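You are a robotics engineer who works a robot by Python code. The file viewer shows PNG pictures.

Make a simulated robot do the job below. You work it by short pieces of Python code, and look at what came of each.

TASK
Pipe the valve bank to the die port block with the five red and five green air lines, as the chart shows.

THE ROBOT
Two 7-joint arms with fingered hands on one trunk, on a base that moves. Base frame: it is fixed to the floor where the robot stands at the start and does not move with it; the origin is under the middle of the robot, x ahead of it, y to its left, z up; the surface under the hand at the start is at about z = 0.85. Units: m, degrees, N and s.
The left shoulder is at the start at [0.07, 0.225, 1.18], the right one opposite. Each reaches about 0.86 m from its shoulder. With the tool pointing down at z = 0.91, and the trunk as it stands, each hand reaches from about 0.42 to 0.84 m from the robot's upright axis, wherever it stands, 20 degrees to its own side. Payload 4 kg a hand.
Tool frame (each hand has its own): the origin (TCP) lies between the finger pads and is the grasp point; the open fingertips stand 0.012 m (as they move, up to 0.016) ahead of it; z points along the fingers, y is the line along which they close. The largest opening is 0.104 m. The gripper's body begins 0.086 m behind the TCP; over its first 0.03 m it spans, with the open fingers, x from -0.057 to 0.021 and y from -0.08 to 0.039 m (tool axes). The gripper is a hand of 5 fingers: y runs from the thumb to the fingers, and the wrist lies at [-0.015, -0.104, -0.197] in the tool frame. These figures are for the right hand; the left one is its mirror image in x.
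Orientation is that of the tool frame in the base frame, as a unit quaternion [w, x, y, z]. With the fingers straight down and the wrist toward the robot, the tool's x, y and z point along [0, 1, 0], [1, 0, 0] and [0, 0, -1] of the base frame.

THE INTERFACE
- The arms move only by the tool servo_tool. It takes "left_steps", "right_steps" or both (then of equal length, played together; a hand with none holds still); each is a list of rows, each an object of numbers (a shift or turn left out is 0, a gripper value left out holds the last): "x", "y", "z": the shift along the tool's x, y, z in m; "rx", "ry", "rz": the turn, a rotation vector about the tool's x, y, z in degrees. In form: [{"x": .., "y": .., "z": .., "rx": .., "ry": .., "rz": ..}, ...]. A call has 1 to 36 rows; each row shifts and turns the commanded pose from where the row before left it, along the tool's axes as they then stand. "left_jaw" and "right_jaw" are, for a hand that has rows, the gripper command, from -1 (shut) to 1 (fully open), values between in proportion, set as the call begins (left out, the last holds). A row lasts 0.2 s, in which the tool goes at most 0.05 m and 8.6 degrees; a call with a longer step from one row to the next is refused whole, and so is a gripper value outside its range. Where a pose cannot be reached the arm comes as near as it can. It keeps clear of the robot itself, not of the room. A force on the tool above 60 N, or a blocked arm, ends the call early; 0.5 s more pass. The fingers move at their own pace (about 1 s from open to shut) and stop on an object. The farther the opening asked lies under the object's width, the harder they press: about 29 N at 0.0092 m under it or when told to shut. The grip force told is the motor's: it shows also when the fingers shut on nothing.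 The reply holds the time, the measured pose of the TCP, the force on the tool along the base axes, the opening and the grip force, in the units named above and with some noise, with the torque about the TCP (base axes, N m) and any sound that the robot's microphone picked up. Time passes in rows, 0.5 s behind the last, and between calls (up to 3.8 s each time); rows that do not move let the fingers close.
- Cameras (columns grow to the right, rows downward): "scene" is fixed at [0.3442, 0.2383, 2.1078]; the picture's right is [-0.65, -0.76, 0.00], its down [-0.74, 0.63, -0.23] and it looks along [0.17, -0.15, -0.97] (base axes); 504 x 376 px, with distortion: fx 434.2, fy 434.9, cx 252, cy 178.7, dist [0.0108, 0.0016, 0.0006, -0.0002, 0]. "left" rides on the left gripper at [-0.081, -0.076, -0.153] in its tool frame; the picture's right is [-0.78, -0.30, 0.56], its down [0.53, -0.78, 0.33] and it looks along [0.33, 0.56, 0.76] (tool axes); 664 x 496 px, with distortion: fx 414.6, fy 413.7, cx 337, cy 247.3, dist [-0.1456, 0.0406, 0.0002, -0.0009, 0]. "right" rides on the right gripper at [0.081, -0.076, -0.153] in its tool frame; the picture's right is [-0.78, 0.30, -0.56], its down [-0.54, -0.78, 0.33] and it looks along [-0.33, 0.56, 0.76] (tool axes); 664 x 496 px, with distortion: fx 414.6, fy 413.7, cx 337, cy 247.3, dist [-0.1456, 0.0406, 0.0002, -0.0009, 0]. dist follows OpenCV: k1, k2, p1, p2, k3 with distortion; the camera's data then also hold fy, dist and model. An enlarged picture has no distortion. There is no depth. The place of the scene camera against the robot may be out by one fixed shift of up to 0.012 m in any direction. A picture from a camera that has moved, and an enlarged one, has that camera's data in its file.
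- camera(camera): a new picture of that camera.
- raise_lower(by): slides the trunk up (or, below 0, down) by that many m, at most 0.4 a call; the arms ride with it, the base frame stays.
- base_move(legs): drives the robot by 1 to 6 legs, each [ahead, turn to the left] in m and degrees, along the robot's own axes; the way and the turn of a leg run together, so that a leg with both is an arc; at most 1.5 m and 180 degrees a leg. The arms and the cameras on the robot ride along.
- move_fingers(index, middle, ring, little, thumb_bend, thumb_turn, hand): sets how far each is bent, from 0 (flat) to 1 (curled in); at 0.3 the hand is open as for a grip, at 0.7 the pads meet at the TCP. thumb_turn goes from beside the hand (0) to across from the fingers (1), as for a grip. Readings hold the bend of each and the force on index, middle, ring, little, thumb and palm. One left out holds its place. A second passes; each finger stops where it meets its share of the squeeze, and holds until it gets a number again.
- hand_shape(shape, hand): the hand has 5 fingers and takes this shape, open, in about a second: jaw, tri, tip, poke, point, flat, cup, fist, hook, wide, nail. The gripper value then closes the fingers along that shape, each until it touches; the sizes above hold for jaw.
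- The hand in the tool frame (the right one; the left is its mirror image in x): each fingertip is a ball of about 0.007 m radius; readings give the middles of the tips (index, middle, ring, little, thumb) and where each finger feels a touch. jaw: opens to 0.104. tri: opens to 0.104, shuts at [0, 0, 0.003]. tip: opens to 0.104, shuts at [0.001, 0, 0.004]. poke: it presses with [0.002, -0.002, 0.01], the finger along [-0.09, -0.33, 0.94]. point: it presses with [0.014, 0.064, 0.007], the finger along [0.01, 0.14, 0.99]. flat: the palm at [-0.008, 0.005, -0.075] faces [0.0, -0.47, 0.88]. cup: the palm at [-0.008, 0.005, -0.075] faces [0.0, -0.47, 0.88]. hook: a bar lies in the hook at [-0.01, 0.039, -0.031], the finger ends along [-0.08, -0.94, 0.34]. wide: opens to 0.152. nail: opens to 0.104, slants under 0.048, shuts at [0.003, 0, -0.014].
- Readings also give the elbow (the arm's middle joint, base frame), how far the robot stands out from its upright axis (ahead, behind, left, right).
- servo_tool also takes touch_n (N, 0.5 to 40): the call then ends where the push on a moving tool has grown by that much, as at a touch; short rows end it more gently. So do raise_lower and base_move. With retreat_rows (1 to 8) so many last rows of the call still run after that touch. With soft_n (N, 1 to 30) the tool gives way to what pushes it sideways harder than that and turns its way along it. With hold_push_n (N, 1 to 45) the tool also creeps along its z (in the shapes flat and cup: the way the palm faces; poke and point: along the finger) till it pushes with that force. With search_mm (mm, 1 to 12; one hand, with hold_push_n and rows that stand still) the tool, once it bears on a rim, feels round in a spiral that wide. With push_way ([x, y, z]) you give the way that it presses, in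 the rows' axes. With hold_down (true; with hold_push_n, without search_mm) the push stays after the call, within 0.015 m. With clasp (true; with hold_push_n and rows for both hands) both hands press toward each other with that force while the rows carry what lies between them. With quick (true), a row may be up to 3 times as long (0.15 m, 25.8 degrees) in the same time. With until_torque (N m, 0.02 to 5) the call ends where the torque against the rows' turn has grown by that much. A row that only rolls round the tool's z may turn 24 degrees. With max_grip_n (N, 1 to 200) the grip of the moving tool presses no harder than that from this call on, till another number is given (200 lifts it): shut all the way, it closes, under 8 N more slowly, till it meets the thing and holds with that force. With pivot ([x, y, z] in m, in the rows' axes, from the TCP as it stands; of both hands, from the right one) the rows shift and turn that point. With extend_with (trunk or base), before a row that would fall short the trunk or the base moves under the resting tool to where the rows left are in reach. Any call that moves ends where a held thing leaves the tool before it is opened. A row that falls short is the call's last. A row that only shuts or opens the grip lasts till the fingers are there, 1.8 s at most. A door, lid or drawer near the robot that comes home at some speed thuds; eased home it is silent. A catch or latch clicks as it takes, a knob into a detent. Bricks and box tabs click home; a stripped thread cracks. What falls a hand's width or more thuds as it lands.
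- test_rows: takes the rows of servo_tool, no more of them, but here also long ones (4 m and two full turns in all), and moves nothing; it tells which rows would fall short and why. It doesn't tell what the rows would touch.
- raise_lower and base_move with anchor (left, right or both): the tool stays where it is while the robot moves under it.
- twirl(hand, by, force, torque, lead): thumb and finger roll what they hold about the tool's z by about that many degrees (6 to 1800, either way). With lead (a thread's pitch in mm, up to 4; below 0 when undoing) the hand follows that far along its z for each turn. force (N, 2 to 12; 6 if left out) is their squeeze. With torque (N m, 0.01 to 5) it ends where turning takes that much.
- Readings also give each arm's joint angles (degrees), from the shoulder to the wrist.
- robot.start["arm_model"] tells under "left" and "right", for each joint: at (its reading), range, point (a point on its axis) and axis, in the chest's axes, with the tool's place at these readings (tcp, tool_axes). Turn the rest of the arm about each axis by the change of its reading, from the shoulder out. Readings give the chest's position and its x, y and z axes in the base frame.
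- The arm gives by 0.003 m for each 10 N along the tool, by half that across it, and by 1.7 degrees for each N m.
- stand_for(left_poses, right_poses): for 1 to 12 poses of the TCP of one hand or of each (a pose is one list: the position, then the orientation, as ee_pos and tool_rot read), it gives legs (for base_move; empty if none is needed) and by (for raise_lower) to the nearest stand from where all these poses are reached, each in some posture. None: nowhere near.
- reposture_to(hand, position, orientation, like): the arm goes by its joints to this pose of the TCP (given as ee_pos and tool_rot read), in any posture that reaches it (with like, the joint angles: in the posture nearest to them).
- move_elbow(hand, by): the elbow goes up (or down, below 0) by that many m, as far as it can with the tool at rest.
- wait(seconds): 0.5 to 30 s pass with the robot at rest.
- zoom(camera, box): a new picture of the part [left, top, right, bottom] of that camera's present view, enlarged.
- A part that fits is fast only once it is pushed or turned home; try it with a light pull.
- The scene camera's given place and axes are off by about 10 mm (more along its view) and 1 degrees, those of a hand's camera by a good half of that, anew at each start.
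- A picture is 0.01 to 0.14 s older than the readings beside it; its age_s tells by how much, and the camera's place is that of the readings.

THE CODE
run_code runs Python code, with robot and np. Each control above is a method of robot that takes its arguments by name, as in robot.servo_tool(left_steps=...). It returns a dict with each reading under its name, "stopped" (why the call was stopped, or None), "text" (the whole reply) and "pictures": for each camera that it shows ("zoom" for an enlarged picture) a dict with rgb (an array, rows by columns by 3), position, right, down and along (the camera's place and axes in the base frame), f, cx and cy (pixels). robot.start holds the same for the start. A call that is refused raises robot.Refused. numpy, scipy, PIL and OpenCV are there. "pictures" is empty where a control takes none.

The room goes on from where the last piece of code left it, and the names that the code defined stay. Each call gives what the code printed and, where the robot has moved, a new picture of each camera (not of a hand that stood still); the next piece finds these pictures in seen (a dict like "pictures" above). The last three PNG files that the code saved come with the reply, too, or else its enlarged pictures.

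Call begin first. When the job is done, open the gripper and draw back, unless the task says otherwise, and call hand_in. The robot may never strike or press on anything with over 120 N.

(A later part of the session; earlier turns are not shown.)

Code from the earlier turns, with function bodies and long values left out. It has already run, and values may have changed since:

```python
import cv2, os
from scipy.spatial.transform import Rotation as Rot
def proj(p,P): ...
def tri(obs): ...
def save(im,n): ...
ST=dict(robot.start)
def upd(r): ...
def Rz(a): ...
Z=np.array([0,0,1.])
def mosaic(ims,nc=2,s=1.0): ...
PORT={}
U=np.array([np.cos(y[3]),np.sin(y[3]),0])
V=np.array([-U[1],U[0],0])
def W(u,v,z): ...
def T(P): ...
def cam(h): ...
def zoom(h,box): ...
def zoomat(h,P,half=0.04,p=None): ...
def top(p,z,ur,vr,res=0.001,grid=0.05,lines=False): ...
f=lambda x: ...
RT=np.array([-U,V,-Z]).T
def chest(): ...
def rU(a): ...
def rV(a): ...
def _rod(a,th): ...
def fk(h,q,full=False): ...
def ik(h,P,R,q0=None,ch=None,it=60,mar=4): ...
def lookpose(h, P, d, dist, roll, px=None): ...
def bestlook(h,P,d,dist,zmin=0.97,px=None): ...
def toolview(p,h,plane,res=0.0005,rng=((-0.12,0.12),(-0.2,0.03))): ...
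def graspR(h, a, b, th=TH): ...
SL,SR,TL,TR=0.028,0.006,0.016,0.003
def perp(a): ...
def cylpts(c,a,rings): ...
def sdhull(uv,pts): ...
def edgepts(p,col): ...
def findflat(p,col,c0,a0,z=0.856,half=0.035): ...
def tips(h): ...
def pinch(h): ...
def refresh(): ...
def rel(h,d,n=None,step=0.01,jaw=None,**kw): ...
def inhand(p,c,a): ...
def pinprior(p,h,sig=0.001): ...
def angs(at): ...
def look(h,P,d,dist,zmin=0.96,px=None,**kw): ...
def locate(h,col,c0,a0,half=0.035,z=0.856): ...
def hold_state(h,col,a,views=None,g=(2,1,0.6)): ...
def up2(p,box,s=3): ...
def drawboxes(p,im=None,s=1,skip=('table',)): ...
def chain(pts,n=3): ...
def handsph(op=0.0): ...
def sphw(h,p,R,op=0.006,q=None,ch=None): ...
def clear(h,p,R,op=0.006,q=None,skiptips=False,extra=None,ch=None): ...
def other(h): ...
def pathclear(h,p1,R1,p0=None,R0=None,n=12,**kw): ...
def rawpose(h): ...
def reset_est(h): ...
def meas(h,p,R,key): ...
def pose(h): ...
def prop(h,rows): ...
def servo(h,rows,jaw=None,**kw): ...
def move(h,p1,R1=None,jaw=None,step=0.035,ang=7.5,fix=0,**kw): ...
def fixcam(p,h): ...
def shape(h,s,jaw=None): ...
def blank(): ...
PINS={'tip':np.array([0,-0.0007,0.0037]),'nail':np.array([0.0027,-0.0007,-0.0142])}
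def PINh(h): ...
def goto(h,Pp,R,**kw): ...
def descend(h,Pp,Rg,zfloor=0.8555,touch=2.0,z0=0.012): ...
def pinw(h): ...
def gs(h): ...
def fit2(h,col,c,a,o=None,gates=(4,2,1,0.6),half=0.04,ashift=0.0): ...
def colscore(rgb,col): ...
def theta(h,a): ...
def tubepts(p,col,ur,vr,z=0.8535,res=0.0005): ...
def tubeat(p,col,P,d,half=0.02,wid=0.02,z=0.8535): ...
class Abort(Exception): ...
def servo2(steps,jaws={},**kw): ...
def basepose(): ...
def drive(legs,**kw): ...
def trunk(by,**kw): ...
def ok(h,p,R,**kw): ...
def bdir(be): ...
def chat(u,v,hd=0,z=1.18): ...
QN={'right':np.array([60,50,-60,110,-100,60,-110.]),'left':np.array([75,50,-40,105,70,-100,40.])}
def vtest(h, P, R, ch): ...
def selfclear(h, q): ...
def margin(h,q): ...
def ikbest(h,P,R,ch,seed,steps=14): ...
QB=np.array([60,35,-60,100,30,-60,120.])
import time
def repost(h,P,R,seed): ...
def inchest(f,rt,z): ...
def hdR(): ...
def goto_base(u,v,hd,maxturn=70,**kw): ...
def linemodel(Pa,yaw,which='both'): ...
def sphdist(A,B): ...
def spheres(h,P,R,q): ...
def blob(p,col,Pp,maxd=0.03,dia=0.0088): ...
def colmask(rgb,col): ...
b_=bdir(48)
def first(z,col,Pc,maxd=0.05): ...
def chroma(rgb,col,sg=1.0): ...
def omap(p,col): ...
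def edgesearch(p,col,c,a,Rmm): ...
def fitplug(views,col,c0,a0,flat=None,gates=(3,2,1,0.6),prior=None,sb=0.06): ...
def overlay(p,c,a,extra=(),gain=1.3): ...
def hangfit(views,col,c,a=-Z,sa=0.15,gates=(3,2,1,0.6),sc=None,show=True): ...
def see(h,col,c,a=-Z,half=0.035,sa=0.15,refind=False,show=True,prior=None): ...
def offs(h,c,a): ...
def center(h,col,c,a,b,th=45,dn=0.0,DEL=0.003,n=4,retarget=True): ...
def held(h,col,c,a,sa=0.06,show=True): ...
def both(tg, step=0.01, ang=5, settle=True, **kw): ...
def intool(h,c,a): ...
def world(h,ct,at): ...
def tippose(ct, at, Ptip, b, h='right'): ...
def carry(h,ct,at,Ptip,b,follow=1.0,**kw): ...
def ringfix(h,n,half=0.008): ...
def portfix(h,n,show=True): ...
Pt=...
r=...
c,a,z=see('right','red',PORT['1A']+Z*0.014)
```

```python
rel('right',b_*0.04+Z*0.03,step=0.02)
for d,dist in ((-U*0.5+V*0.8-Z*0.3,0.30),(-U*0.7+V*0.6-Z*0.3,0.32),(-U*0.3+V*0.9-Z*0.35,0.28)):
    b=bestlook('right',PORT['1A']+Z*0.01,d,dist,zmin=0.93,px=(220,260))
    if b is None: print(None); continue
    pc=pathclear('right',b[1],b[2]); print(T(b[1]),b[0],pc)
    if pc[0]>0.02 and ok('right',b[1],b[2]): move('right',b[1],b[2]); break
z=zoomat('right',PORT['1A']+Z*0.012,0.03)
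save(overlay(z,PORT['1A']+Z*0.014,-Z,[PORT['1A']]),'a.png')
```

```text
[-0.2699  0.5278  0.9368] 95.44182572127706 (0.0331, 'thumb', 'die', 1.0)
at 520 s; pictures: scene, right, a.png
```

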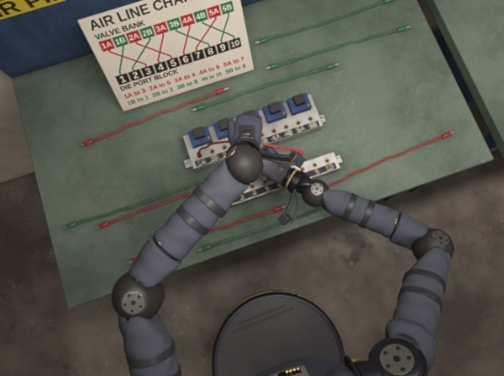

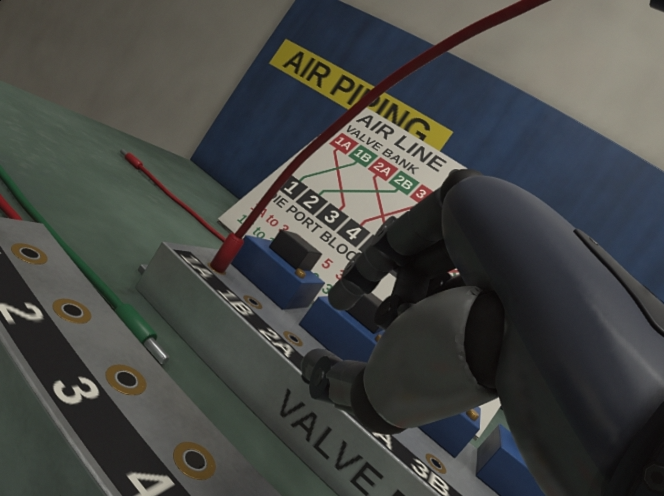

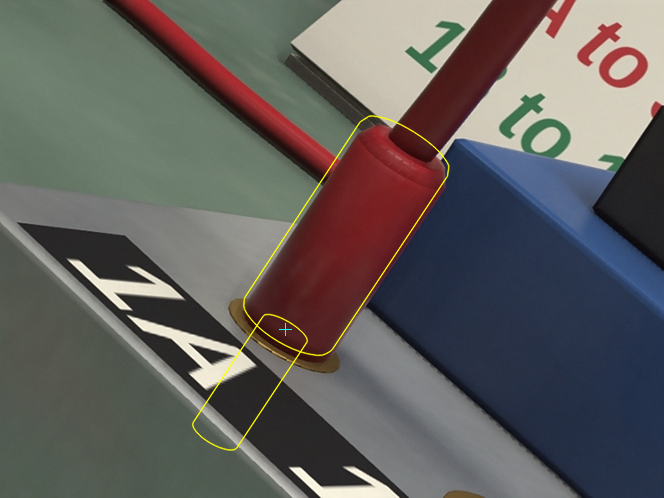

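```python
bD=bdir(10); RBd=graspR('right',-Z,bD,45)
Pk=PORT['3']+Z*0.08+bD*0.16
print(pathclear('right',Pk,RBd),ok('right',Pk,RBd))
goto('right',Pk,RBd,jaw=-0.5)
RA=Rz(-18)@RT; Pa=W(-0.395,0.45,1.04)
print(pathclear('left',Pa,RA),ok('left',Pa,RA),T(pinw('left')))
goto('left',(pinw('left')+Pa)/2+Z*0.03,RA,step=0.012); im1=cam('right')['rgb']
goto('left',Pa,RA,step=0.012); gs('left')
save(im1,'a.png')
```

```text
(0.0295, 'thumb', 'die', 0.08) True
(0.1254, 'cam', 'extra', 0.08) True [-0.2404  0.5083  1.1356]
left t 527.6 w 0.0002 F 19.9 f [-0.7, 0.5, -1.4] touch []
at 528 s; pictures: scene, right, left, a.png
```

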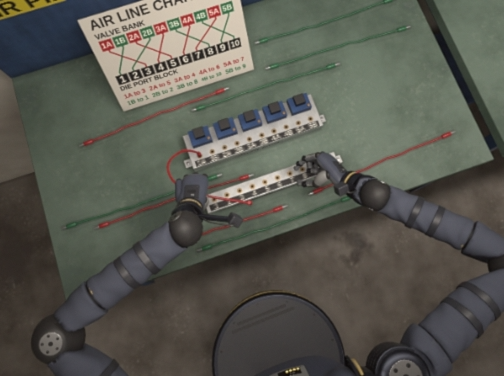

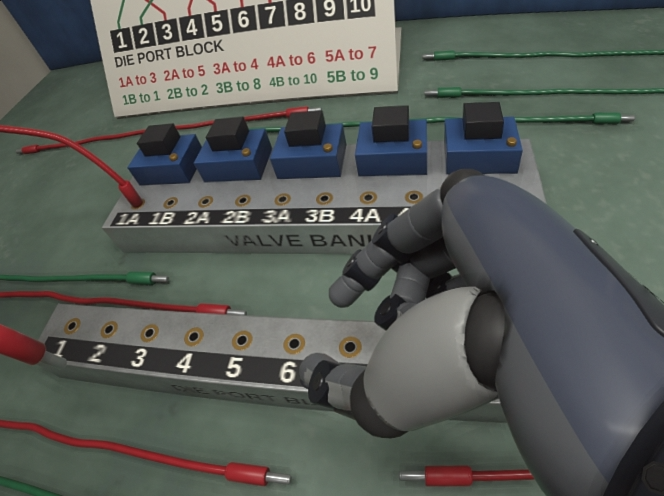

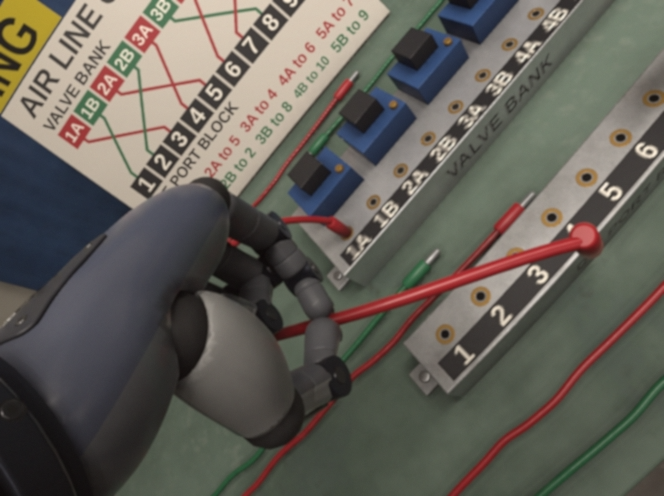

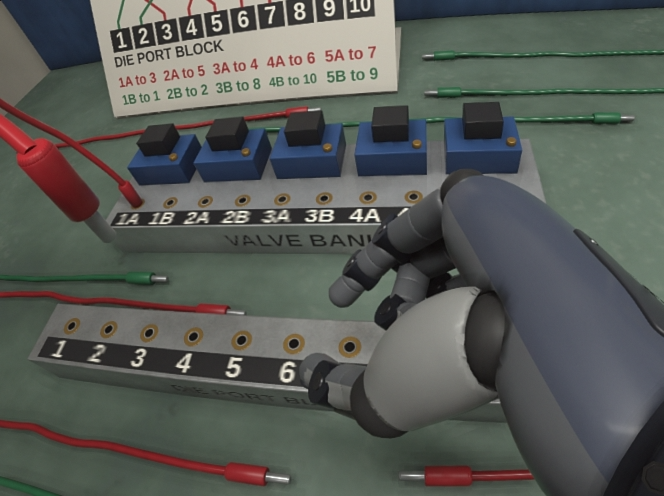

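```python
pl=cam('left'); pr=cam('right')
c0,e=tri([(pl,(587,240)),(pr,(15,345))]); print(T(c0),e,T(c0-pinw('left')))
c,a,z=see('left','red',c0,-Z,sa=0.5); im0=overlay(z,c,a)
tgt=PORT['3']+Z*0.07
rel('left',tgt-c,step=0.008); c=tgt.copy()
goto('right',c+bD*0.08,RBd); upd(robot.wait(seconds=0.5))
c,a,z=see('right','red',c,-Z,sa=0.5,refind=True,half=0.05)
save(mosaic([im0,overlay(z,c,a)],2,0.7),'a.png')
```

```text
[-0.2922  0.4012  0.9943] [0.0006, 0.0006] [ 0.1025 -0.0472 -0.0446]
see [-0.2917  0.4029  0.9925] [-0.489 -0.447 -0.749] med 0.06 [-0.0] [30]
see [-0.3106  0.4512  0.9608] [-0.026  0.017 -1.   ] med 0.02 [-0.0] [56]
at 532 s; pictures: scene, right, left, a.png
```

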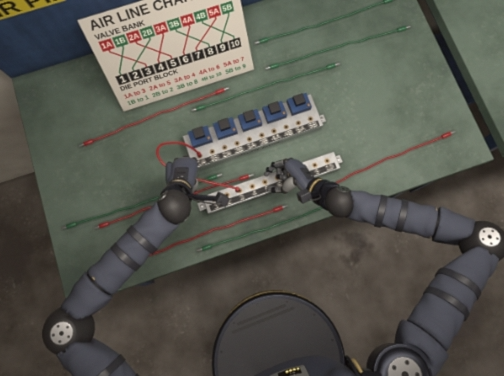

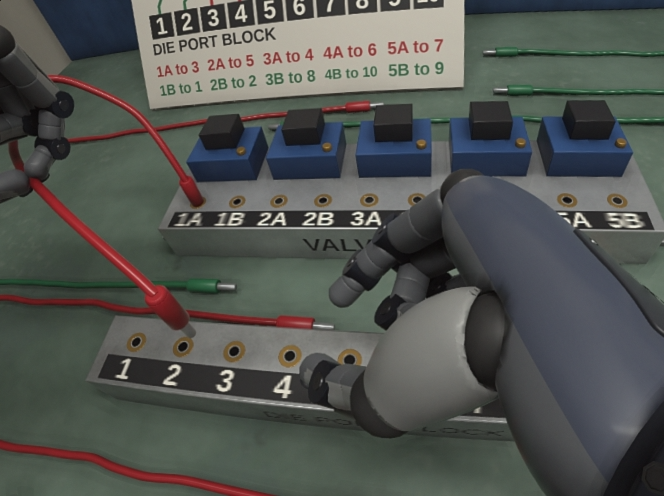

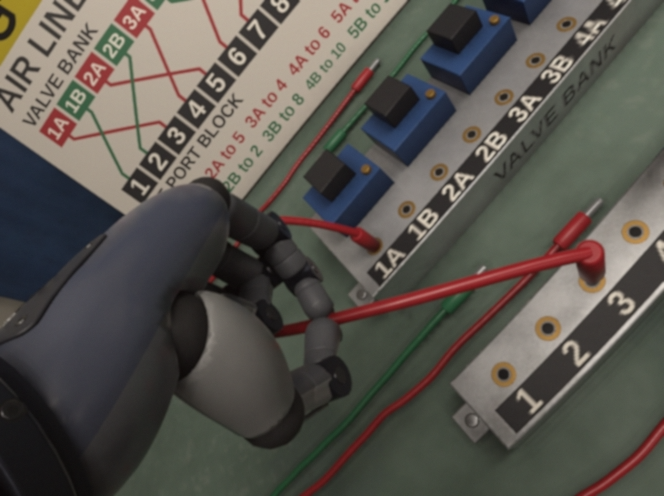

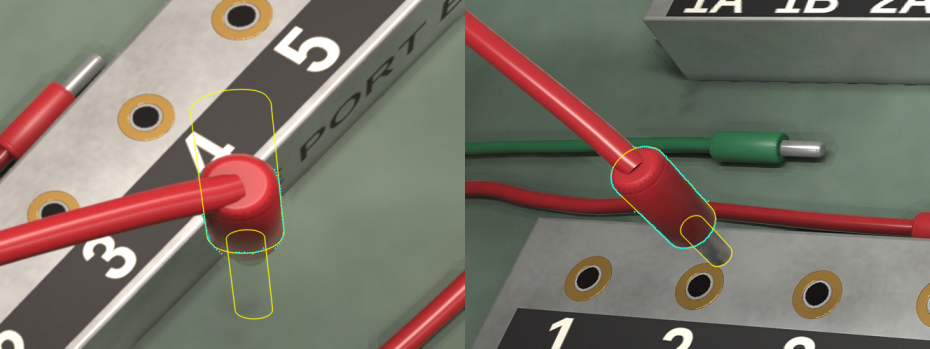

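```python
def oth(h): return 'left' if h=='right' else 'right'
def grab(h,col,c,a,b,DEL=0.005,th=45):
    R=graspR(h,a,b,th); nn=np.cross(R[:,1],a); nn*=np.sign(nn@R[:,2])
    goto(h,c-a*DEL-nn*0.028,R,step=0.015,jaw=-0.55)
    c,a,z=see(h,col,c,a,refind=True,sa=0.3)
    if z['info'][0]>0.08 or z['info'][2][0]<30: save(overlay(z,c,a),'a.png'); raise Abort('bad fit')
    c,a,z=center(h,col,c,a,b,th,dn=0.0002,DEL=DEL)
    if z['info'][0]>0.08 or z['info'][2][0]<25: save(overlay(z,c,a),'a.png'); raise Abort('bad fit')
    servo(h,[{}]*5,jaw=-1,max_grip_n=3); servo(h,[{}]*3,jaw=-1,max_grip_n=6)
    c,a,z=held(h,col,c,a)
    t=[x for x in (ST[h+'_touch'] or []) if x]
    if len(t)<2 or z['info'][0]>0.1 or abs(offs(h,c,a)[0])>1.5: gs(h); save(overlay(z,c,a),'a.png'); raise Abort('bad grip')
    return c,a,z
def tipoff(c,a,Pt): return T(c+a*(SL/2+TL)-Pt)*1e3
def enter(h,col,c,a,n,b,follow=1.0):
    ct,at=intool(h,c,a)
    carry(h,ct,at,PORT[n]+b*0.016+Z*0.010,b,follow=follow)
    c,a,z=held(h,col,*world(h,ct,at)); ct,at=intool(h,c,a)
    dP,zr=portfix(h,n)
    if dP is None:
        carry(h,ct,at,PORT[n]+b*0.030+Z*0.010,b,follow=0); dP,zr=portfix(h,n)
        if dP is None: print('no ring seen; using the map'); dP=np.zeros(3)
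    Pt=PORT[n]+dP
    carry(h,ct,at,Pt+Z*0.004,b,step=0.008,follow=follow)
    for tr in range(3):
        c,a,z=held(h,col,*world(h,ct,at)); ct,at=intool(h,c,a); print('tip-port',tipoff(c,a,Pt).round(1))
        carry(h,ct,at,Pt+Z*0.003,b,step=0.008,follow=0,settle=False)
        r=both({k:(pose(k)[0]-Z*0.011*(1 if k==h else follow),pose(k)[1]) for k in ('left','right')},step=0.002,settle=False,touch_n=2.5)
        c,a,z=held(h,col,*world(h,ct,at)); t=tipoff(c,a,Pt); print('tip-port',t.round(1),ST[h+'_ft_force'])
        if t[2]<-3.0 and abs(a[2])>0.985: return c,a,Pt,z
        both({k:(pose(k)[0]+Z*(0.004-t[2]*1e-3)*(1 if k==h else follow),pose(k)[1]) for k in ('left','right')},step=0.004,settle=False); ct,at=intool(h,c+Z*(0.004-t[2]*1e-3),a)
    save(overlay(z,c,a,[Pt]),'a.png'); raise Abort('did not enter')
def seat(h,col,c,a,Pt,follow=1.0,fmax=21):
    servo(h,[{}]*2,jaw=-1,max_grip_n=12); servo(h,[{}]*2,jaw=-1,max_grip_n=19)
    snap=False; log=[]; tot=0
    for k in range(12):
        d=0.006 if k<2 else 0.002; tot+=d
        r=both({j:(pose(j)[0]-Z*d*(1 if j==h else (follow if k<2 else 0)),pose(j)[1]) for j in ('left','right')},step=0.002,settle=False)
        log.append(ST[h+'_ft_force'][2])
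        if 'snap' in str(r.get('heard')): snap=True; break
        if log[-1]>fmax: break
    if snap: r=rel(h,-Z*0.002,n=1); log.append(ST[h+'_ft_force'][2])
    print('push',log,'snap',snap,'pinch z',round(pinw(h)[2],4))
    if not snap: gs(h); raise Abort('no snap')
    log=[]
    for k in range(8):
        r=rel(h,Z*(0.008 if k==0 else 0.002),step=0.004); log.append(ST[h+'_ft_force'][2])
        if log[-1]<-3.5: break
    c,a,z=held(h,col,Pt+Z*0.015,-Z,show=False); print('pull',log,'tip',tipoff(c,a,Pt).round(1))
    rel(h,-Z*0.003,n=1)
    if log[-1]>-3.5: raise Abort('does not hold')
    return z
def letgo(h,b):
    servo(h,[{}]*3,jaw=-0.62)
    rel(h,b*0.03+Z*0.012,step=0.008)
c,a,z=grab('right','red',c,a,bD)
c,a,Pt,z=enter('right','red',c,a,'3',bD)
z=seat('right','red',c,a,Pt)
letgo('right',bD)
z=zoomat('right',PORT['3']+Z*0.012,0.035); save(overlay(z,None,None),'a.png')
```

```text
see [-0.3099  0.4508  0.9603] [-0.026  0.019 -0.999] med 0.02 [-0.0] [51]
offs [ 2.05 -0.33  6.48] (0.023495130825958575, [0.0], [39])
offs [-0.3   0.36  4.91] (0.029539068307931685, [-0.0], [46])
offs [-0.33 -0.17  4.88] (0.022780461847993913, [0.0], [42])
offs [-0.1  -0.38  4.74] (0.02468288332694679, [-0.0], [41])
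held t 538.9 w 0.0073 F 6.4 offs [ 0.09 -1.68  2.51] th 45.6 a [-0.018  0.001 -1.   ] 0.04 [28] [[0.0011, 0.008, 0.0039], [0.0002, -0.0146, 0.0033]]
held t 540.4 w 0.0075 F 6.1 offs [-0.19 -1.95  1.83] th 44.3 a [-0.017  0.02  -1.   ] 0.03 [28] [[0.0011, 0.008, 0.0039], [0.0002, -0.0146, 0.0033]]
rings [('2', 0.94, [0.9, -0.2])]
held t 541.7 w 0.0075 F 5.7 offs [-0.28 -2.04  1.67] th 43.6 a [-0.017 -0.    -1.   ] 0.03 [31] [[0.0011, 0.008, 0.0039], [0.0002, -0.0146, 0.0033]]
tip-port [-0.4 -0.1  4. ]
touch
held t 544.2 w 0.0064 F 6.0 offs [ 0.26 -2.03  1.47] th 44.2 a [ 0.01  -0.003 -1.   ] 0.03 [35] [[0.0011, 0.008, 0.0039], [0.0007, -0.0146, 0.003]]
tip-port [-0.3  0.1 -5. ] [-1.0, -1.1, 1.5]
  >> heard: snap
est jump right [ 0.0013 -0.0003  0.0058] 0.2
push [3.5, 9.3, 10.3, 11.3, 9.7, 12.5] snap True pinch z 0.9056
est jump right [-0.0011  0.0003 -0.0073] 0.5
pull [1.4, 0.1, 0.1, 0.2, -3.9] tip [ -0.    0.7 -14.2]
at 557 s; pictures: scene, right, left, a.png
```

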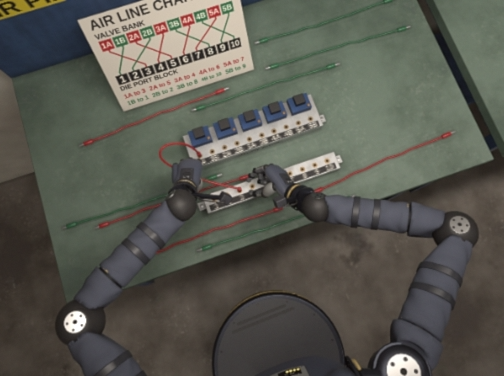

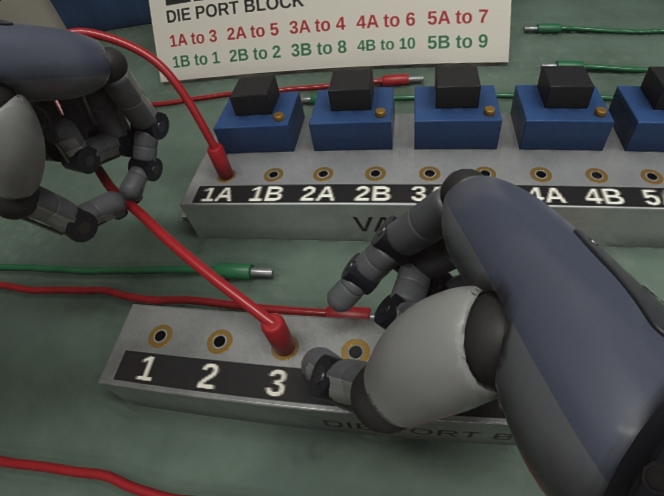

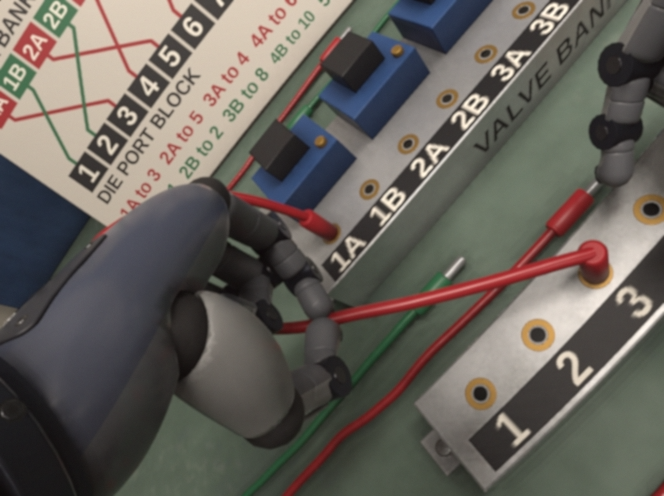

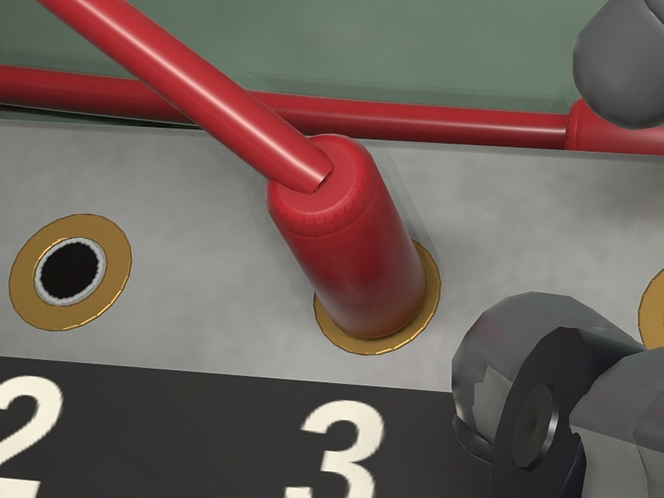

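```python
DONE=[('1A','3')]
goto('right',W(-0.10,0.40,1.02),RBd)
print(T(pinw('left')))
servo('left',[{}]*4,jaw=-0.4); gs('left')
rel('left',Z*0.05,step=0.01); rel('left',Z*0.1-V*0.05-U*0.15,step=0.03)
def scenetop(ur=(-0.9,0.1),vr=(0.28,0.85),z=0.87,res=0.001):
    p=cam('scene'); uv=proj(p,[W(a,b,z) for a in ur for b in vr]); lo=np.maximum(uv.min(0),0); hi=np.minimum(uv.max(0),[504,376])
    zz=zoom('scene',[lo[0],lo[1],hi[0],hi[1]]); return top(zz,z,ur,vr,res,0.05)
save(scenetop((-0.85,-0.1),(0.3,0.8)),'a.png')
```

```text
[-0.3993  0.5153  0.9474]
left t 560.0 w 0.0331 F 0.0 f [0.4, 0.2, 0.5] touch []
at 564 s; pictures: scene, right, left, a.png
```

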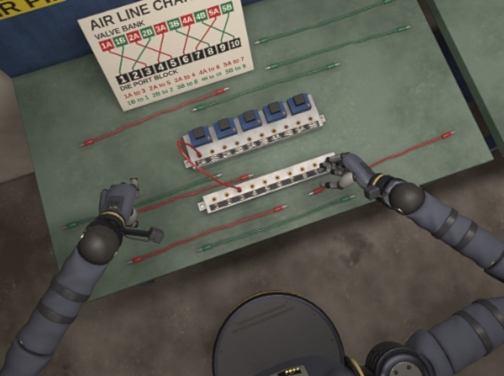

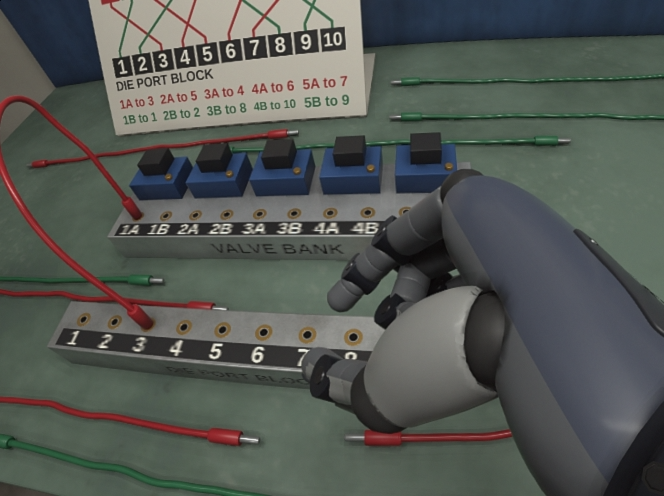

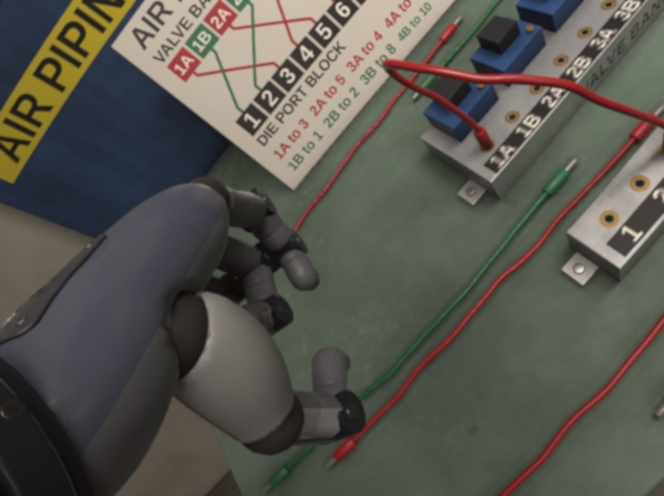

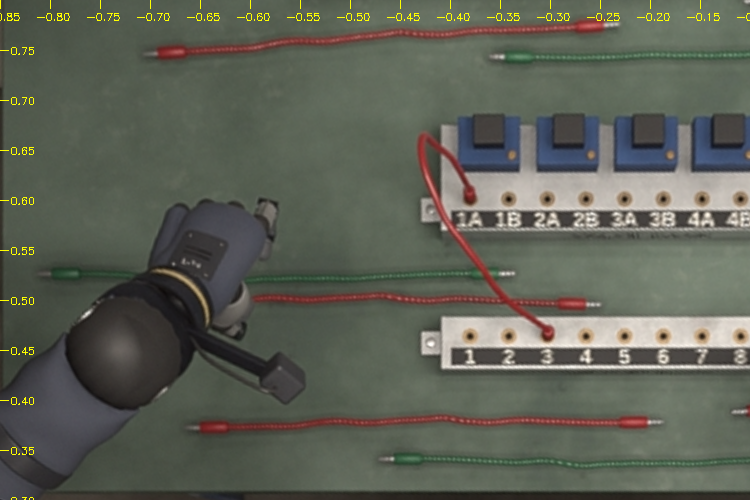

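```python
def colscore(rgb,col):
    f=cv2.GaussianBlur(rgb.astype(np.float32),(0,0),1.0)+1; s=f.sum(2)
    if col=='red': return ((f[...,0]-np.maximum(f[...,1],f[...,2]))/s)/0.14
    return ((f[...,1]-np.maximum(f[...,0],f[...,2]*0.8))/s)/0.14
Pg=W(-0.79,0.527,0.856); Rg=graspR('left',-U,Z,90)
print(ok('left',Pg+Z*0.08,Rg),ok('left',Pg+Z*0.01,Rg))
goto('left',Pg+Z*0.08-U*0.02,Rg,jaw=-0.6)
zz=zoomat('left',Pg,0.05)
c0,a0,sc=findflat(zz,'green',Pg,-U); print(T(c0),T(a0),sc)
c0,a0,info=fitplug([zz],'green',c0,a0,flat=0.856,gates=(2,1,0.6)); print(T(c0),T(a0),info)
m=colmask(zz['rgb'],'green')*255
save(mosaic([overlay(zz,c0,a0),np.dstack([m]*3)],2,0.6),'a.png')
```

```text
True True
[-0.791   0.5308  0.856 ] [-1.  0.  0.] 0.7691183633706771
[-0.79    0.5307  0.856 ] [-1.    -0.003  0.   ] (0.019290312207736894, [-0.05], [73])
at 567 s; pictures: scene, left, a.png
```

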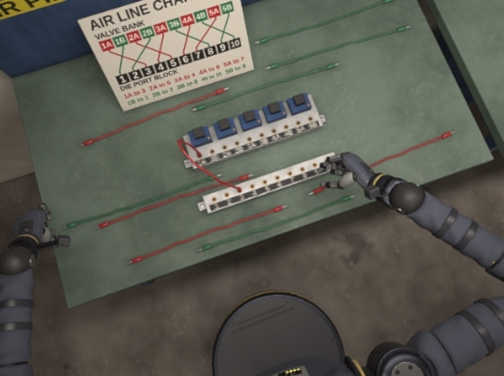

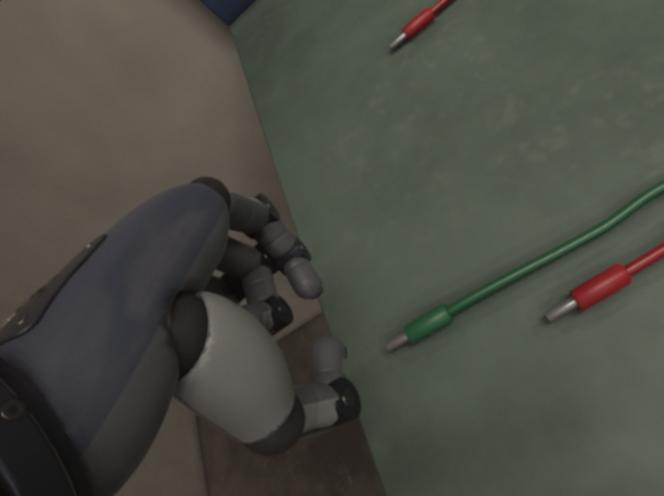

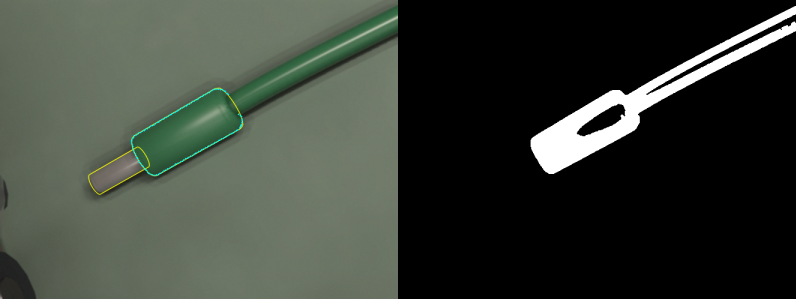

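```python
def colscore(rgb,col):
    f=cv2.GaussianBlur(rgb.astype(np.float32),(0,0),1.0)+1; s=f.sum(2)
    if col=='red': return ((f[...,0]-np.maximum(f[...,1],f[...,2]))/s)/0.10
    g=(f[...,1]-np.maximum(f[...,0],f[...,2]*0.8))/s
    return g/np.clip(np.percentile(g,70)+0.045,0.085,0.14)
def scoop(h,P,R,F=12,z0=0.014):
    descend(h,P,R,touch=2.0,z0=z0,zfloor=0.854)
    if tips(h)[[0,4],2].min()>0.8605: raise Abort('stopped high')
    servo(h,[{}]*6,jaw=-1,max_grip_n=F,hold_push_n=2); gs(h)
Rg=graspR('left',a0,Z,90)
scoop('left',c0,Rg,F=15)
rel('left',Z*0.02,step=0.007); gs('left')
goto('left',W(-0.79,0.54,1.0),Rg,step=0.015); gs('left')
R2=Rz(-20)@Rg; print(ok('left',W(-0.80,0.64,0.87),R2))
goto('left',W(-0.78,0.64,1.0),R2,step=0.015); goto('left',W(-0.805,0.65,0.875),R2,step=0.015); goto('left',W(-0.81,0.65,0.860),R2,step=0.005)
servo('left',[{}]*3,jaw=-0.6); rel('left',Z*0.08,step=0.02)
save(scenetop((-0.85,-0.1),(0.3,0.8),z=0.856),'a.png')
```

```text
touch
down [[-0.791, 0.5506, 0.8576], [-0.791, 0.5153, 0.8594]] [0.0, -0.1, 0.8] [[-0.0061, 0.0131, -0.0069], None, None, None, None]
left t 573.8 w 0.0065 F 15.6 f [-0.3, -1.0, 2.4] touch [[-0.0031, 0.0051, -0.0117], [-0.0037, -0.0066, -0.0134]]
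left t 574.8 w 0.0061 F 15.2 f [1.3, -0.7, 0.2] touch [[-0.0031, 0.0053, -0.0128], [-0.0035, -0.0072, -0.0132]]
left t 577.3 w 0.0062 F 14.8 f [0.3, 0.6, 0.1] touch [[-0.005, 0.0038, -0.014], [-0.0044, -0.0063, -0.0136]]
left hand would fall short: row 4 (row 4: the arm is stretched; short by 0.029 m and 4.0 degrees; no clear posture reaches the last pose from here; it does with the base 0.1 m ahead and 0.0 to the left; it does with the tool turned by [2.0, -30.0, 0.0] degrees
False
  >> left hand out of reach, approached as far as the arm can: row 7 (row 7: the arm is stretched; short by 0.01 m and 2.0 degrees)
Traceback (most recent call last):
  File "code30", line 7, in goto
    def goto(h,Pp,R,**kw): return move(h,np.array(Pp)-R@PINh(h),R,**kw)
                                  ~~~~^^^^^^^^^^^^^^^^^^^^^^^^^^^^^^^^^
  File "code29", line 48, in move
    r=servo(h,rows,jaw=jaw,**kw)
  File "code29", line 41, in servo
    def servo(h,rows,jaw=None,**kw): return servo2({h:rows},{h:jaw},**kw)
                                            ~~~~~~^^^^^^^^^^^^^^^^^^^^^^^
  File "code45", line 20, in servo2
    if short: raise Abort('short')
              ^^^^^^^^^^^^^^^^^^^^
Abort: short
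at 579 s; pictures: scene, left
```

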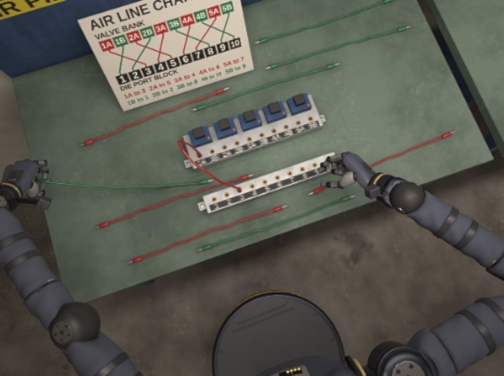

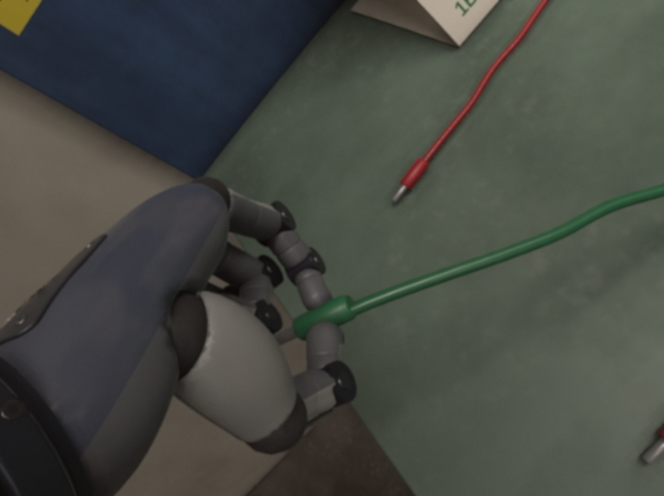

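```python
P=W(-0.815,0.612,0.875); print(ok('left',P,R2))
goto('left',P,R2,step=0.015); goto('left',W(-0.82,0.612,0.860),R2,step=0.005)
servo('left',[{}]*3,jaw=-0.6); rel('left',Z*0.08-V*0.02,step=0.02)
save(scenetop((-0.85,-0.1),(0.3,0.8),z=0.856),'a.png')
```

```text
left hand would fall short: row 2, 3 (row 2: the arm is stretched; short by 0.009 m and 0.0 degrees; the last pose is in reach with the trunk moved by -0.05 m; with extend_with the robot looks for a place from which the rows are in reach)
False
  >> left hand out of reach, approached as far as the arm can: row 3 (row 3: the arm is stretched; short by 0.015 m and 0.0 degrees)
Traceback (most recent call last):
  File "code30", line 7, in goto
    def goto(h,Pp,R,**kw): return move(h,np.array(Pp)-R@PINh(h),R,**kw)
                                  ~~~~^^^^^^^^^^^^^^^^^^^^^^^^^^^^^^^^^
  File "code29", line 48, in move
    r=servo(h,rows,jaw=jaw,**kw)
  File "code29", line 41, in servo
    def servo(h,rows,jaw=None,**kw): return servo2({h:rows},{h:jaw},**kw)
                                            ~~~~~~^^^^^^^^^^^^^^^^^^^^^^^
  File "code45", line 20, in servo2
    if short: raise Abort('short')
              ^^^^^^^^^^^^^^^^^^^^
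Abort: short
at 582 s; pictures: scene, left
```

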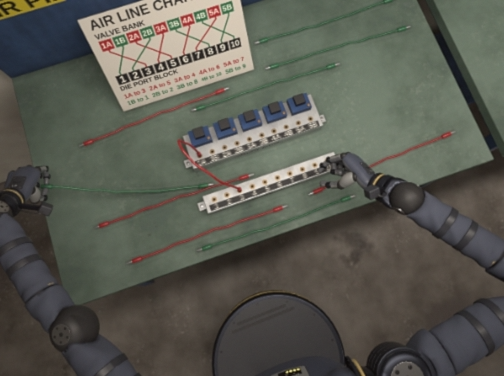

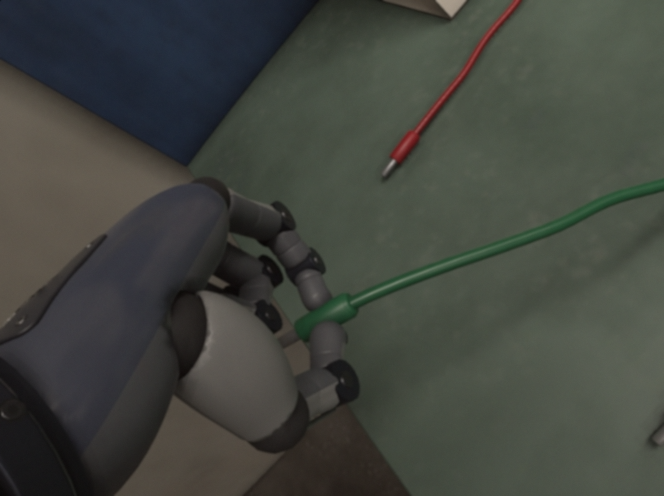

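```python
_move=move
def move(h,p1,R1=None,check=True,**kw):
    p0,R0=pose(h); P=p0 if p1 is None else np.array(p1,float); R=R0 if R1 is None else R1
    if check and (np.linalg.norm(P-p0)>0.02 or Rot.from_matrix(R0.T@R).magnitude()>0.1):
        if not ok(h,P,R): raise Abort('unreachable')
    return _move(h,p1,R1,**kw)
trunk(-0.08,anchor='both'); print(ST['chest position'],T(pinw('left')),T(pinw('right')))
P=W(-0.815,0.62,0.875)
goto('left',P,R2,step=0.015); goto('left',W(-0.82,0.62,0.860),R2,step=0.005)
servo('left',[{}]*3,jaw=-0.6); rel('left',Z*0.08-V*0.02,step=0.02)
save(scenetop((-0.85,-0.1),(0.3,0.8),z=0.856),'a.png')
```

```text
[0.0213, 0.3796, 1.1081] [-0.787   0.6226  0.9712] [-0.1008  0.4002  1.0214]
left hand would fall short: row 2 (row 2: joint 4 at its end (1 is at the shoulder); short by 0.05 m and 1.0 degrees; no clear posture reaches the last pose from here; it does with the base 0.1 m ahead and 0.0 to the left; it does with the tool turned by [23.0
Traceback (most recent call last):
  File "code73", line 10, in <module>
    goto('left',P,R2,step=0.015); goto('left',W(-0.82,0.62,0.860),R2,step=0.005)
    ~~~~^^^^^^^^^^^^^^^^^^^^^^^^
  File "code30", line 7, in goto
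    def goto(h,Pp,R,**kw): return move(h,np.array(Pp)-R@PINh(h),R,**kw)
                                  ~~~~^^^^^^^^^^^^^^^^^^^^^^^^^^^^^^^^^
  File "code73", line 6, in move
    if not ok(h,P,R): raise Abort('unreachable')
                      ^^^^^^^^^^^^^^^^^^^^^^^^^^
Abort: unreachable
at 584 s; pictures: scene
```

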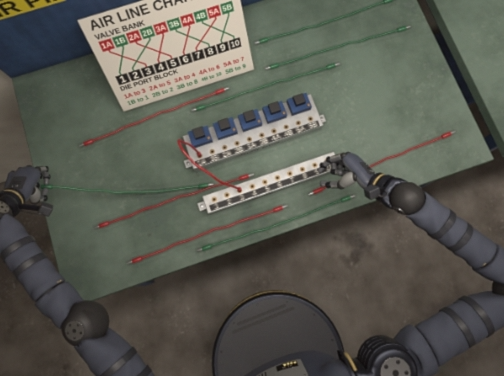

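```python
R3=Rz(-10)@rU(12)@Rg
for P in (W(-0.805,0.62,0.875),W(-0.80,0.60,0.875)):
    if ok('left',P-R3@PINh('left'),R3): break
goto('left',P,R3,step=0.015); rel('left',-Z*0.013,step=0.005)
servo('left',[{}]*3,jaw=-0.6); rel('left',Z*0.08-V*0.02,step=0.02)
save(scenetop((-0.85,-0.1),(0.3,0.8),z=0.856),'a.png')
```

```text
at 590 s; pictures: scene, left, a.png
```

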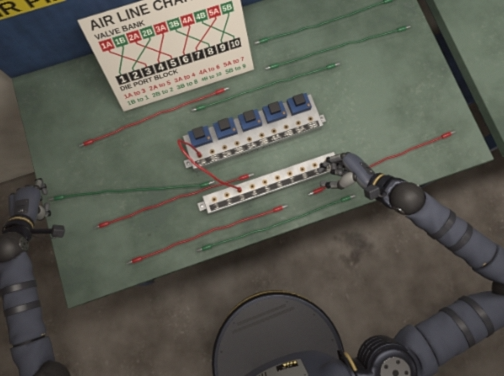

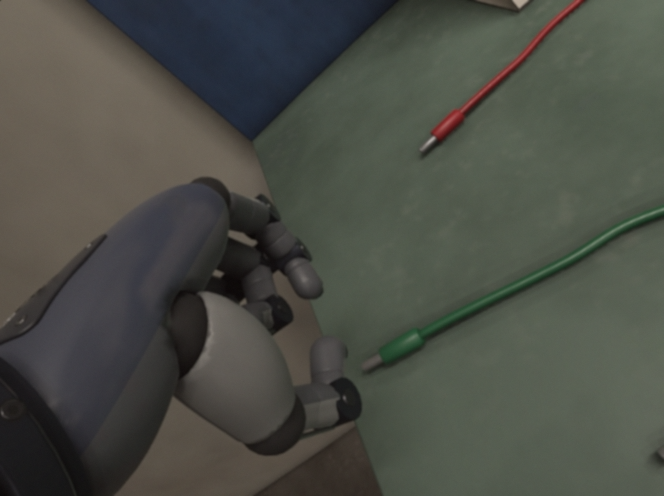

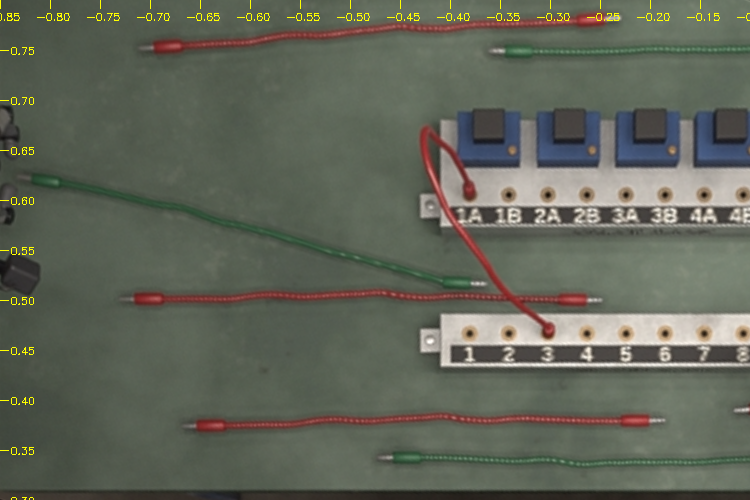

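```python
t0=time.time()
n='1'; pu=T(PORT[n])[0]
for (du,bv,hd,zc) in ((0.0,-0.12,0,1.18),(0.0,-0.12,0,1.10),(0,-0.2,0,1.1),(-0.1,-0.12,0,1.10),(-0.1,-0.2,0,1.10),(-0.2,-0.12,-15,1.10),(-0.25,-0.12,-25,1.18),(0.1,-0.15,0,1.1),(0.1,-0.15,0,1.25)):
    ch=chat(pu+du,bv,hd,zc); s='base %s '%((du,bv,hd,zc),)
    for be in (60,75,90):
        R=graspR('right',-Z,bdir(be),45); P=PORT[n]+Z*0.018-R@PINS['tip']
        s+=' %d:'%(be)+','.join('%d'%ikbest('right',P,R,ch,sd)[1] for sd in (QB,np.array([80,20,-100,110,-20,-80,-170.]),np.array([80,20,-100,110,150,80,20.])))
    for P,R in ((PORT[n]-U*0.10+V*0.05+Z*0.11,Rz(-20)@RT),):
        s+=' A:%d'%ikbest('left',P,R,ch,QN['left'])[1]
    print(s)
R=graspR('right',-Z,bdir(90),45); P=PORT[n]+Z*0.018-R@PINS['tip']
for ch in (chat(pu,-0.12,0,1.1),chat(pu-0.1,-0.2,0,1.1)):
    for sd in (QB,np.array([80,20,-100,110,150,80,20.])):
        q,m=ikbest('right',P,R,ch,sd); print(q if q is None else q.round(0),m)
print(time.time()-t0)
```

```text
base (0.0, -0.12, 0, 1.18)  60:17,10,9 75:7,12,7 90:0,13,0 A:51
base (0.0, -0.12, 0, 1.1)  60:10,9,10 75:-99,10,2 90:-99,11,-1 A:51
base (0, -0.2, 0, 1.1)  60:20,0,10 75:11,0,10 90:2,-99,4 A:46
base (-0.1, -0.12, 0, 1.1)  60:15,5,8 75:1,10,5 90:-99,14,0 A:42
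base (-0.1, -0.2, 0, 1.1)  60:25,0,7 75:15,2,16 90:3,3,9 A:32
base (-0.2, -0.12, -15, 1.1)  60:30,1,0 75:15,5,9 90:4,7,7 A:44
base (-0.25, -0.12, -25, 1.18)  60:43,1,-17 75:29,4,4 90:18,5,11 A:44
base (0.1, -0.15, 0, 1.1)  60:13,0,7 75:4,-99,2 90:-99,-99,-99 A:52
base (0.1, -0.15, 0, 1.25)  60:19,2,6 75:9,0,5 90:-99,-99,-99 A:59
None -99
[ 36. -22. -39.  88. 125. 115. -61.] -1.1992354957372762
[  82.   14.  -90.   85.   31. -112.  168.] 3.2979370346005368
[ 40. -14. -26.  85. 132. 103. -67.] 9.32301606114758
9.283151388168335
at 590 s; pictures: none, as the robot has not moved
```

```python
t0=time.time(); res=[]
for du,bv,hd in ((-0.25,-0.12,-25),(-0.25,-0.06,-25),(-0.32,-0.05,-35),(-0.35,-0.10,-35),(-0.25,-0.12,-35),(-0.18,-0.15,-25),(-0.40,0.0,-45),(-0.3,-0.08,-45),(-0.15,-0.15,-35)):
  for zc in (1.12,1.25):
    ch=chat(pu+du,bv,hd,zc); s='base %s '%((du,bv,hd,zc),)
    for n,be,dz in (('1',90,0.018),('1',90,0.10),('1B',48,0.018),('1B',48,0.15)):
        R=graspR('right',-Z,bdir(be),45); P=PORT[n]+Z*dz-R@PINS['tip']
        s+=' %s/%d:%d'%(n,be,ikbest('right',P,R,ch,QB)[1])
    for P,R in ((PORT['1']-U*0.10+V*0.05+Z*0.11,Rz(-20)@RT),(PORT['1B']+bdir(20)*0.148+Z*0.30,Rz(-20)@RT),(PORT['1B']+bdir(45)*0.148+Z*0.36,Rz(-45)@RT),(PORT['1B']+bdir(70)*0.148+Z*0.36,Rz(-70)@RT)):
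        s+=' A:%d'%ikbest('left',P,R,ch,QN['left'])[1]
    print(s)
print(time.time()-t0)
```

```text
base (-0.25, -0.12, -25, 1.12)  1/90:14 1/90:12 1B/48:35 1B/48:35 A:42 A:-99 A:-99 A:-99
base (-0.25, -0.12, -25, 1.25)  1/90:24 1/90:17 1B/48:28 1B/48:35 A:46 A:-99 A:-99 A:26
base (-0.25, -0.06, -25, 1.12)  1/90:8 1/90:5 1B/48:45 1B/48:46 A:39 A:-99 A:-99 A:18
base (-0.25, -0.06, -25, 1.25)  1/90:19 1/90:11 1B/48:41 1B/48:45 A:39 A:-99 A:13 A:29
base (-0.32, -0.05, -35, 1.12)  1/90:16 1/90:15 1B/48:35 1B/48:36 A:37 A:-99 A:-99 A:18
base (-0.32, -0.05, -35, 1.25)  1/90:28 1/90:20 1B/48:30 1B/48:35 A:38 A:-99 A:12 A:31
base (-0.35, -0.1, -35, 1.12)  1/90:24 1/90:23 1B/48:24 1B/48:25 A:40 A:-99 A:-99 A:-99
base (-0.35, -0.1, -35, 1.25)  1/90:29 1/90:26 1B/48:-99 1B/48:24 A:43 A:-99 A:-99 A:21
base (-0.25, -0.12, -35, 1.12)  1/90:18 1/90:16 1B/48:15 1B/48:16 A:38 A:-99 A:-99 A:31
base (-0.25, -0.12, -35, 1.25)  1/90:16 1/90:18 1B/48:-99 1B/48:15 A:41 A:-99 A:27 A:43
base (-0.18, -0.15, -25, 1.12)  1/90:12 1/90:12 1B/48:22 1B/48:23 A:44 A:-99 A:-99 A:21
base (-0.18, -0.15, -25, 1.25)  1/90:15 1/90:15 1B/48:14 1B/48:22 A:48 A:-99 A:22 A:38
base (-0.4, 0.0, -45, 1.12)  1/90:26 1/90:24 1B/48:30 1B/48:31 A:31 A:-99 A:-99 A:16
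base (-0.4, 0.0, -45, 1.25)  1/90:35 1/90:28 1B/48:23 1B/48:30 A:34 A:-99 A:7 A:31
base (-0.3, -0.08, -45, 1.12)  1/90:17 1/90:17 1B/48:8 1B/48:9 A:32 A:-99 A:-99 A:39
base (-0.3, -0.08, -45, 1.25)  1/90:16 1/90:17 1B/48:-99 1B/48:8 A:32 A:9 A:37 A:48
base (-0.15, -0.15, -35, 1.12)  1/90:1 1/90:1 1B/48:-99 1B/48:-99 A:37 A:-99 A:34 A:38
base (-0.15, -0.15, -35, 1.25)  1/90:-99 1/90:0 1B/48:-99 1B/48:-99 A:36 A:34 A:45 A:47
8.761751890182495
at 590 s; pictures: none, as the robot has not moved
```

```python
def picktube(col,P,d,h='left'):
    sg=-1 if h=='left' else 1
    Rg=graspR(h,sg*np.array(d),Z,90); goto(h,P+Z*0.07-np.array(d)*0.025*(-sg),Rg,jaw=-0.6)
    pl=cam(h); z=zoomat(h,P,0.06,pl); P,d=tubeat(z,col,P,d)
    Rg=graspR(h,sg*d,Z,90)
    cl=clear(h,P+Z*0.004-Rg@PINh(h),Rg,skiptips=True,op=0.012); print('clear',cl)
    scoop(h,P,Rg,F=12)
    rel(h,Z*0.025,step=0.008); servo(h,[{}]*2,jaw=-1,max_grip_n=20); gs(h)
    return P,d,Rg
d=W(0.972,-0.235,0); Pt=W(-0.523,0.551,0.8535)
Pt,d,Rg=picktube('green',Pt,d)
z=zoomat('left',pinw('left'),0.04); save(overlay(z,None,None),'a.png')
```

```text
tube [-0.5231  0.5506] [ 0.964 -0.265] width 0.0064
clear (-0.0022, 'index', 'table')
touch
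down [[-0.5189, 0.5669, 0.8571], [-0.5275, 0.5329, 0.858]] [-0.3, 0.4, 1.5] [[-0.006, 0.013, -0.0074], None, None, None, None]
left t 598.4 w 0.0 F 12.3 f [1.1, -0.1, 2.3] touch [[-0.0083, 0.0071, -0.0057]]
left t 600.2 w 0.0 F 19.8 f [0.3, -0.1, -0.2] touch []
at 600 s; pictures: scene, left, a.png
```

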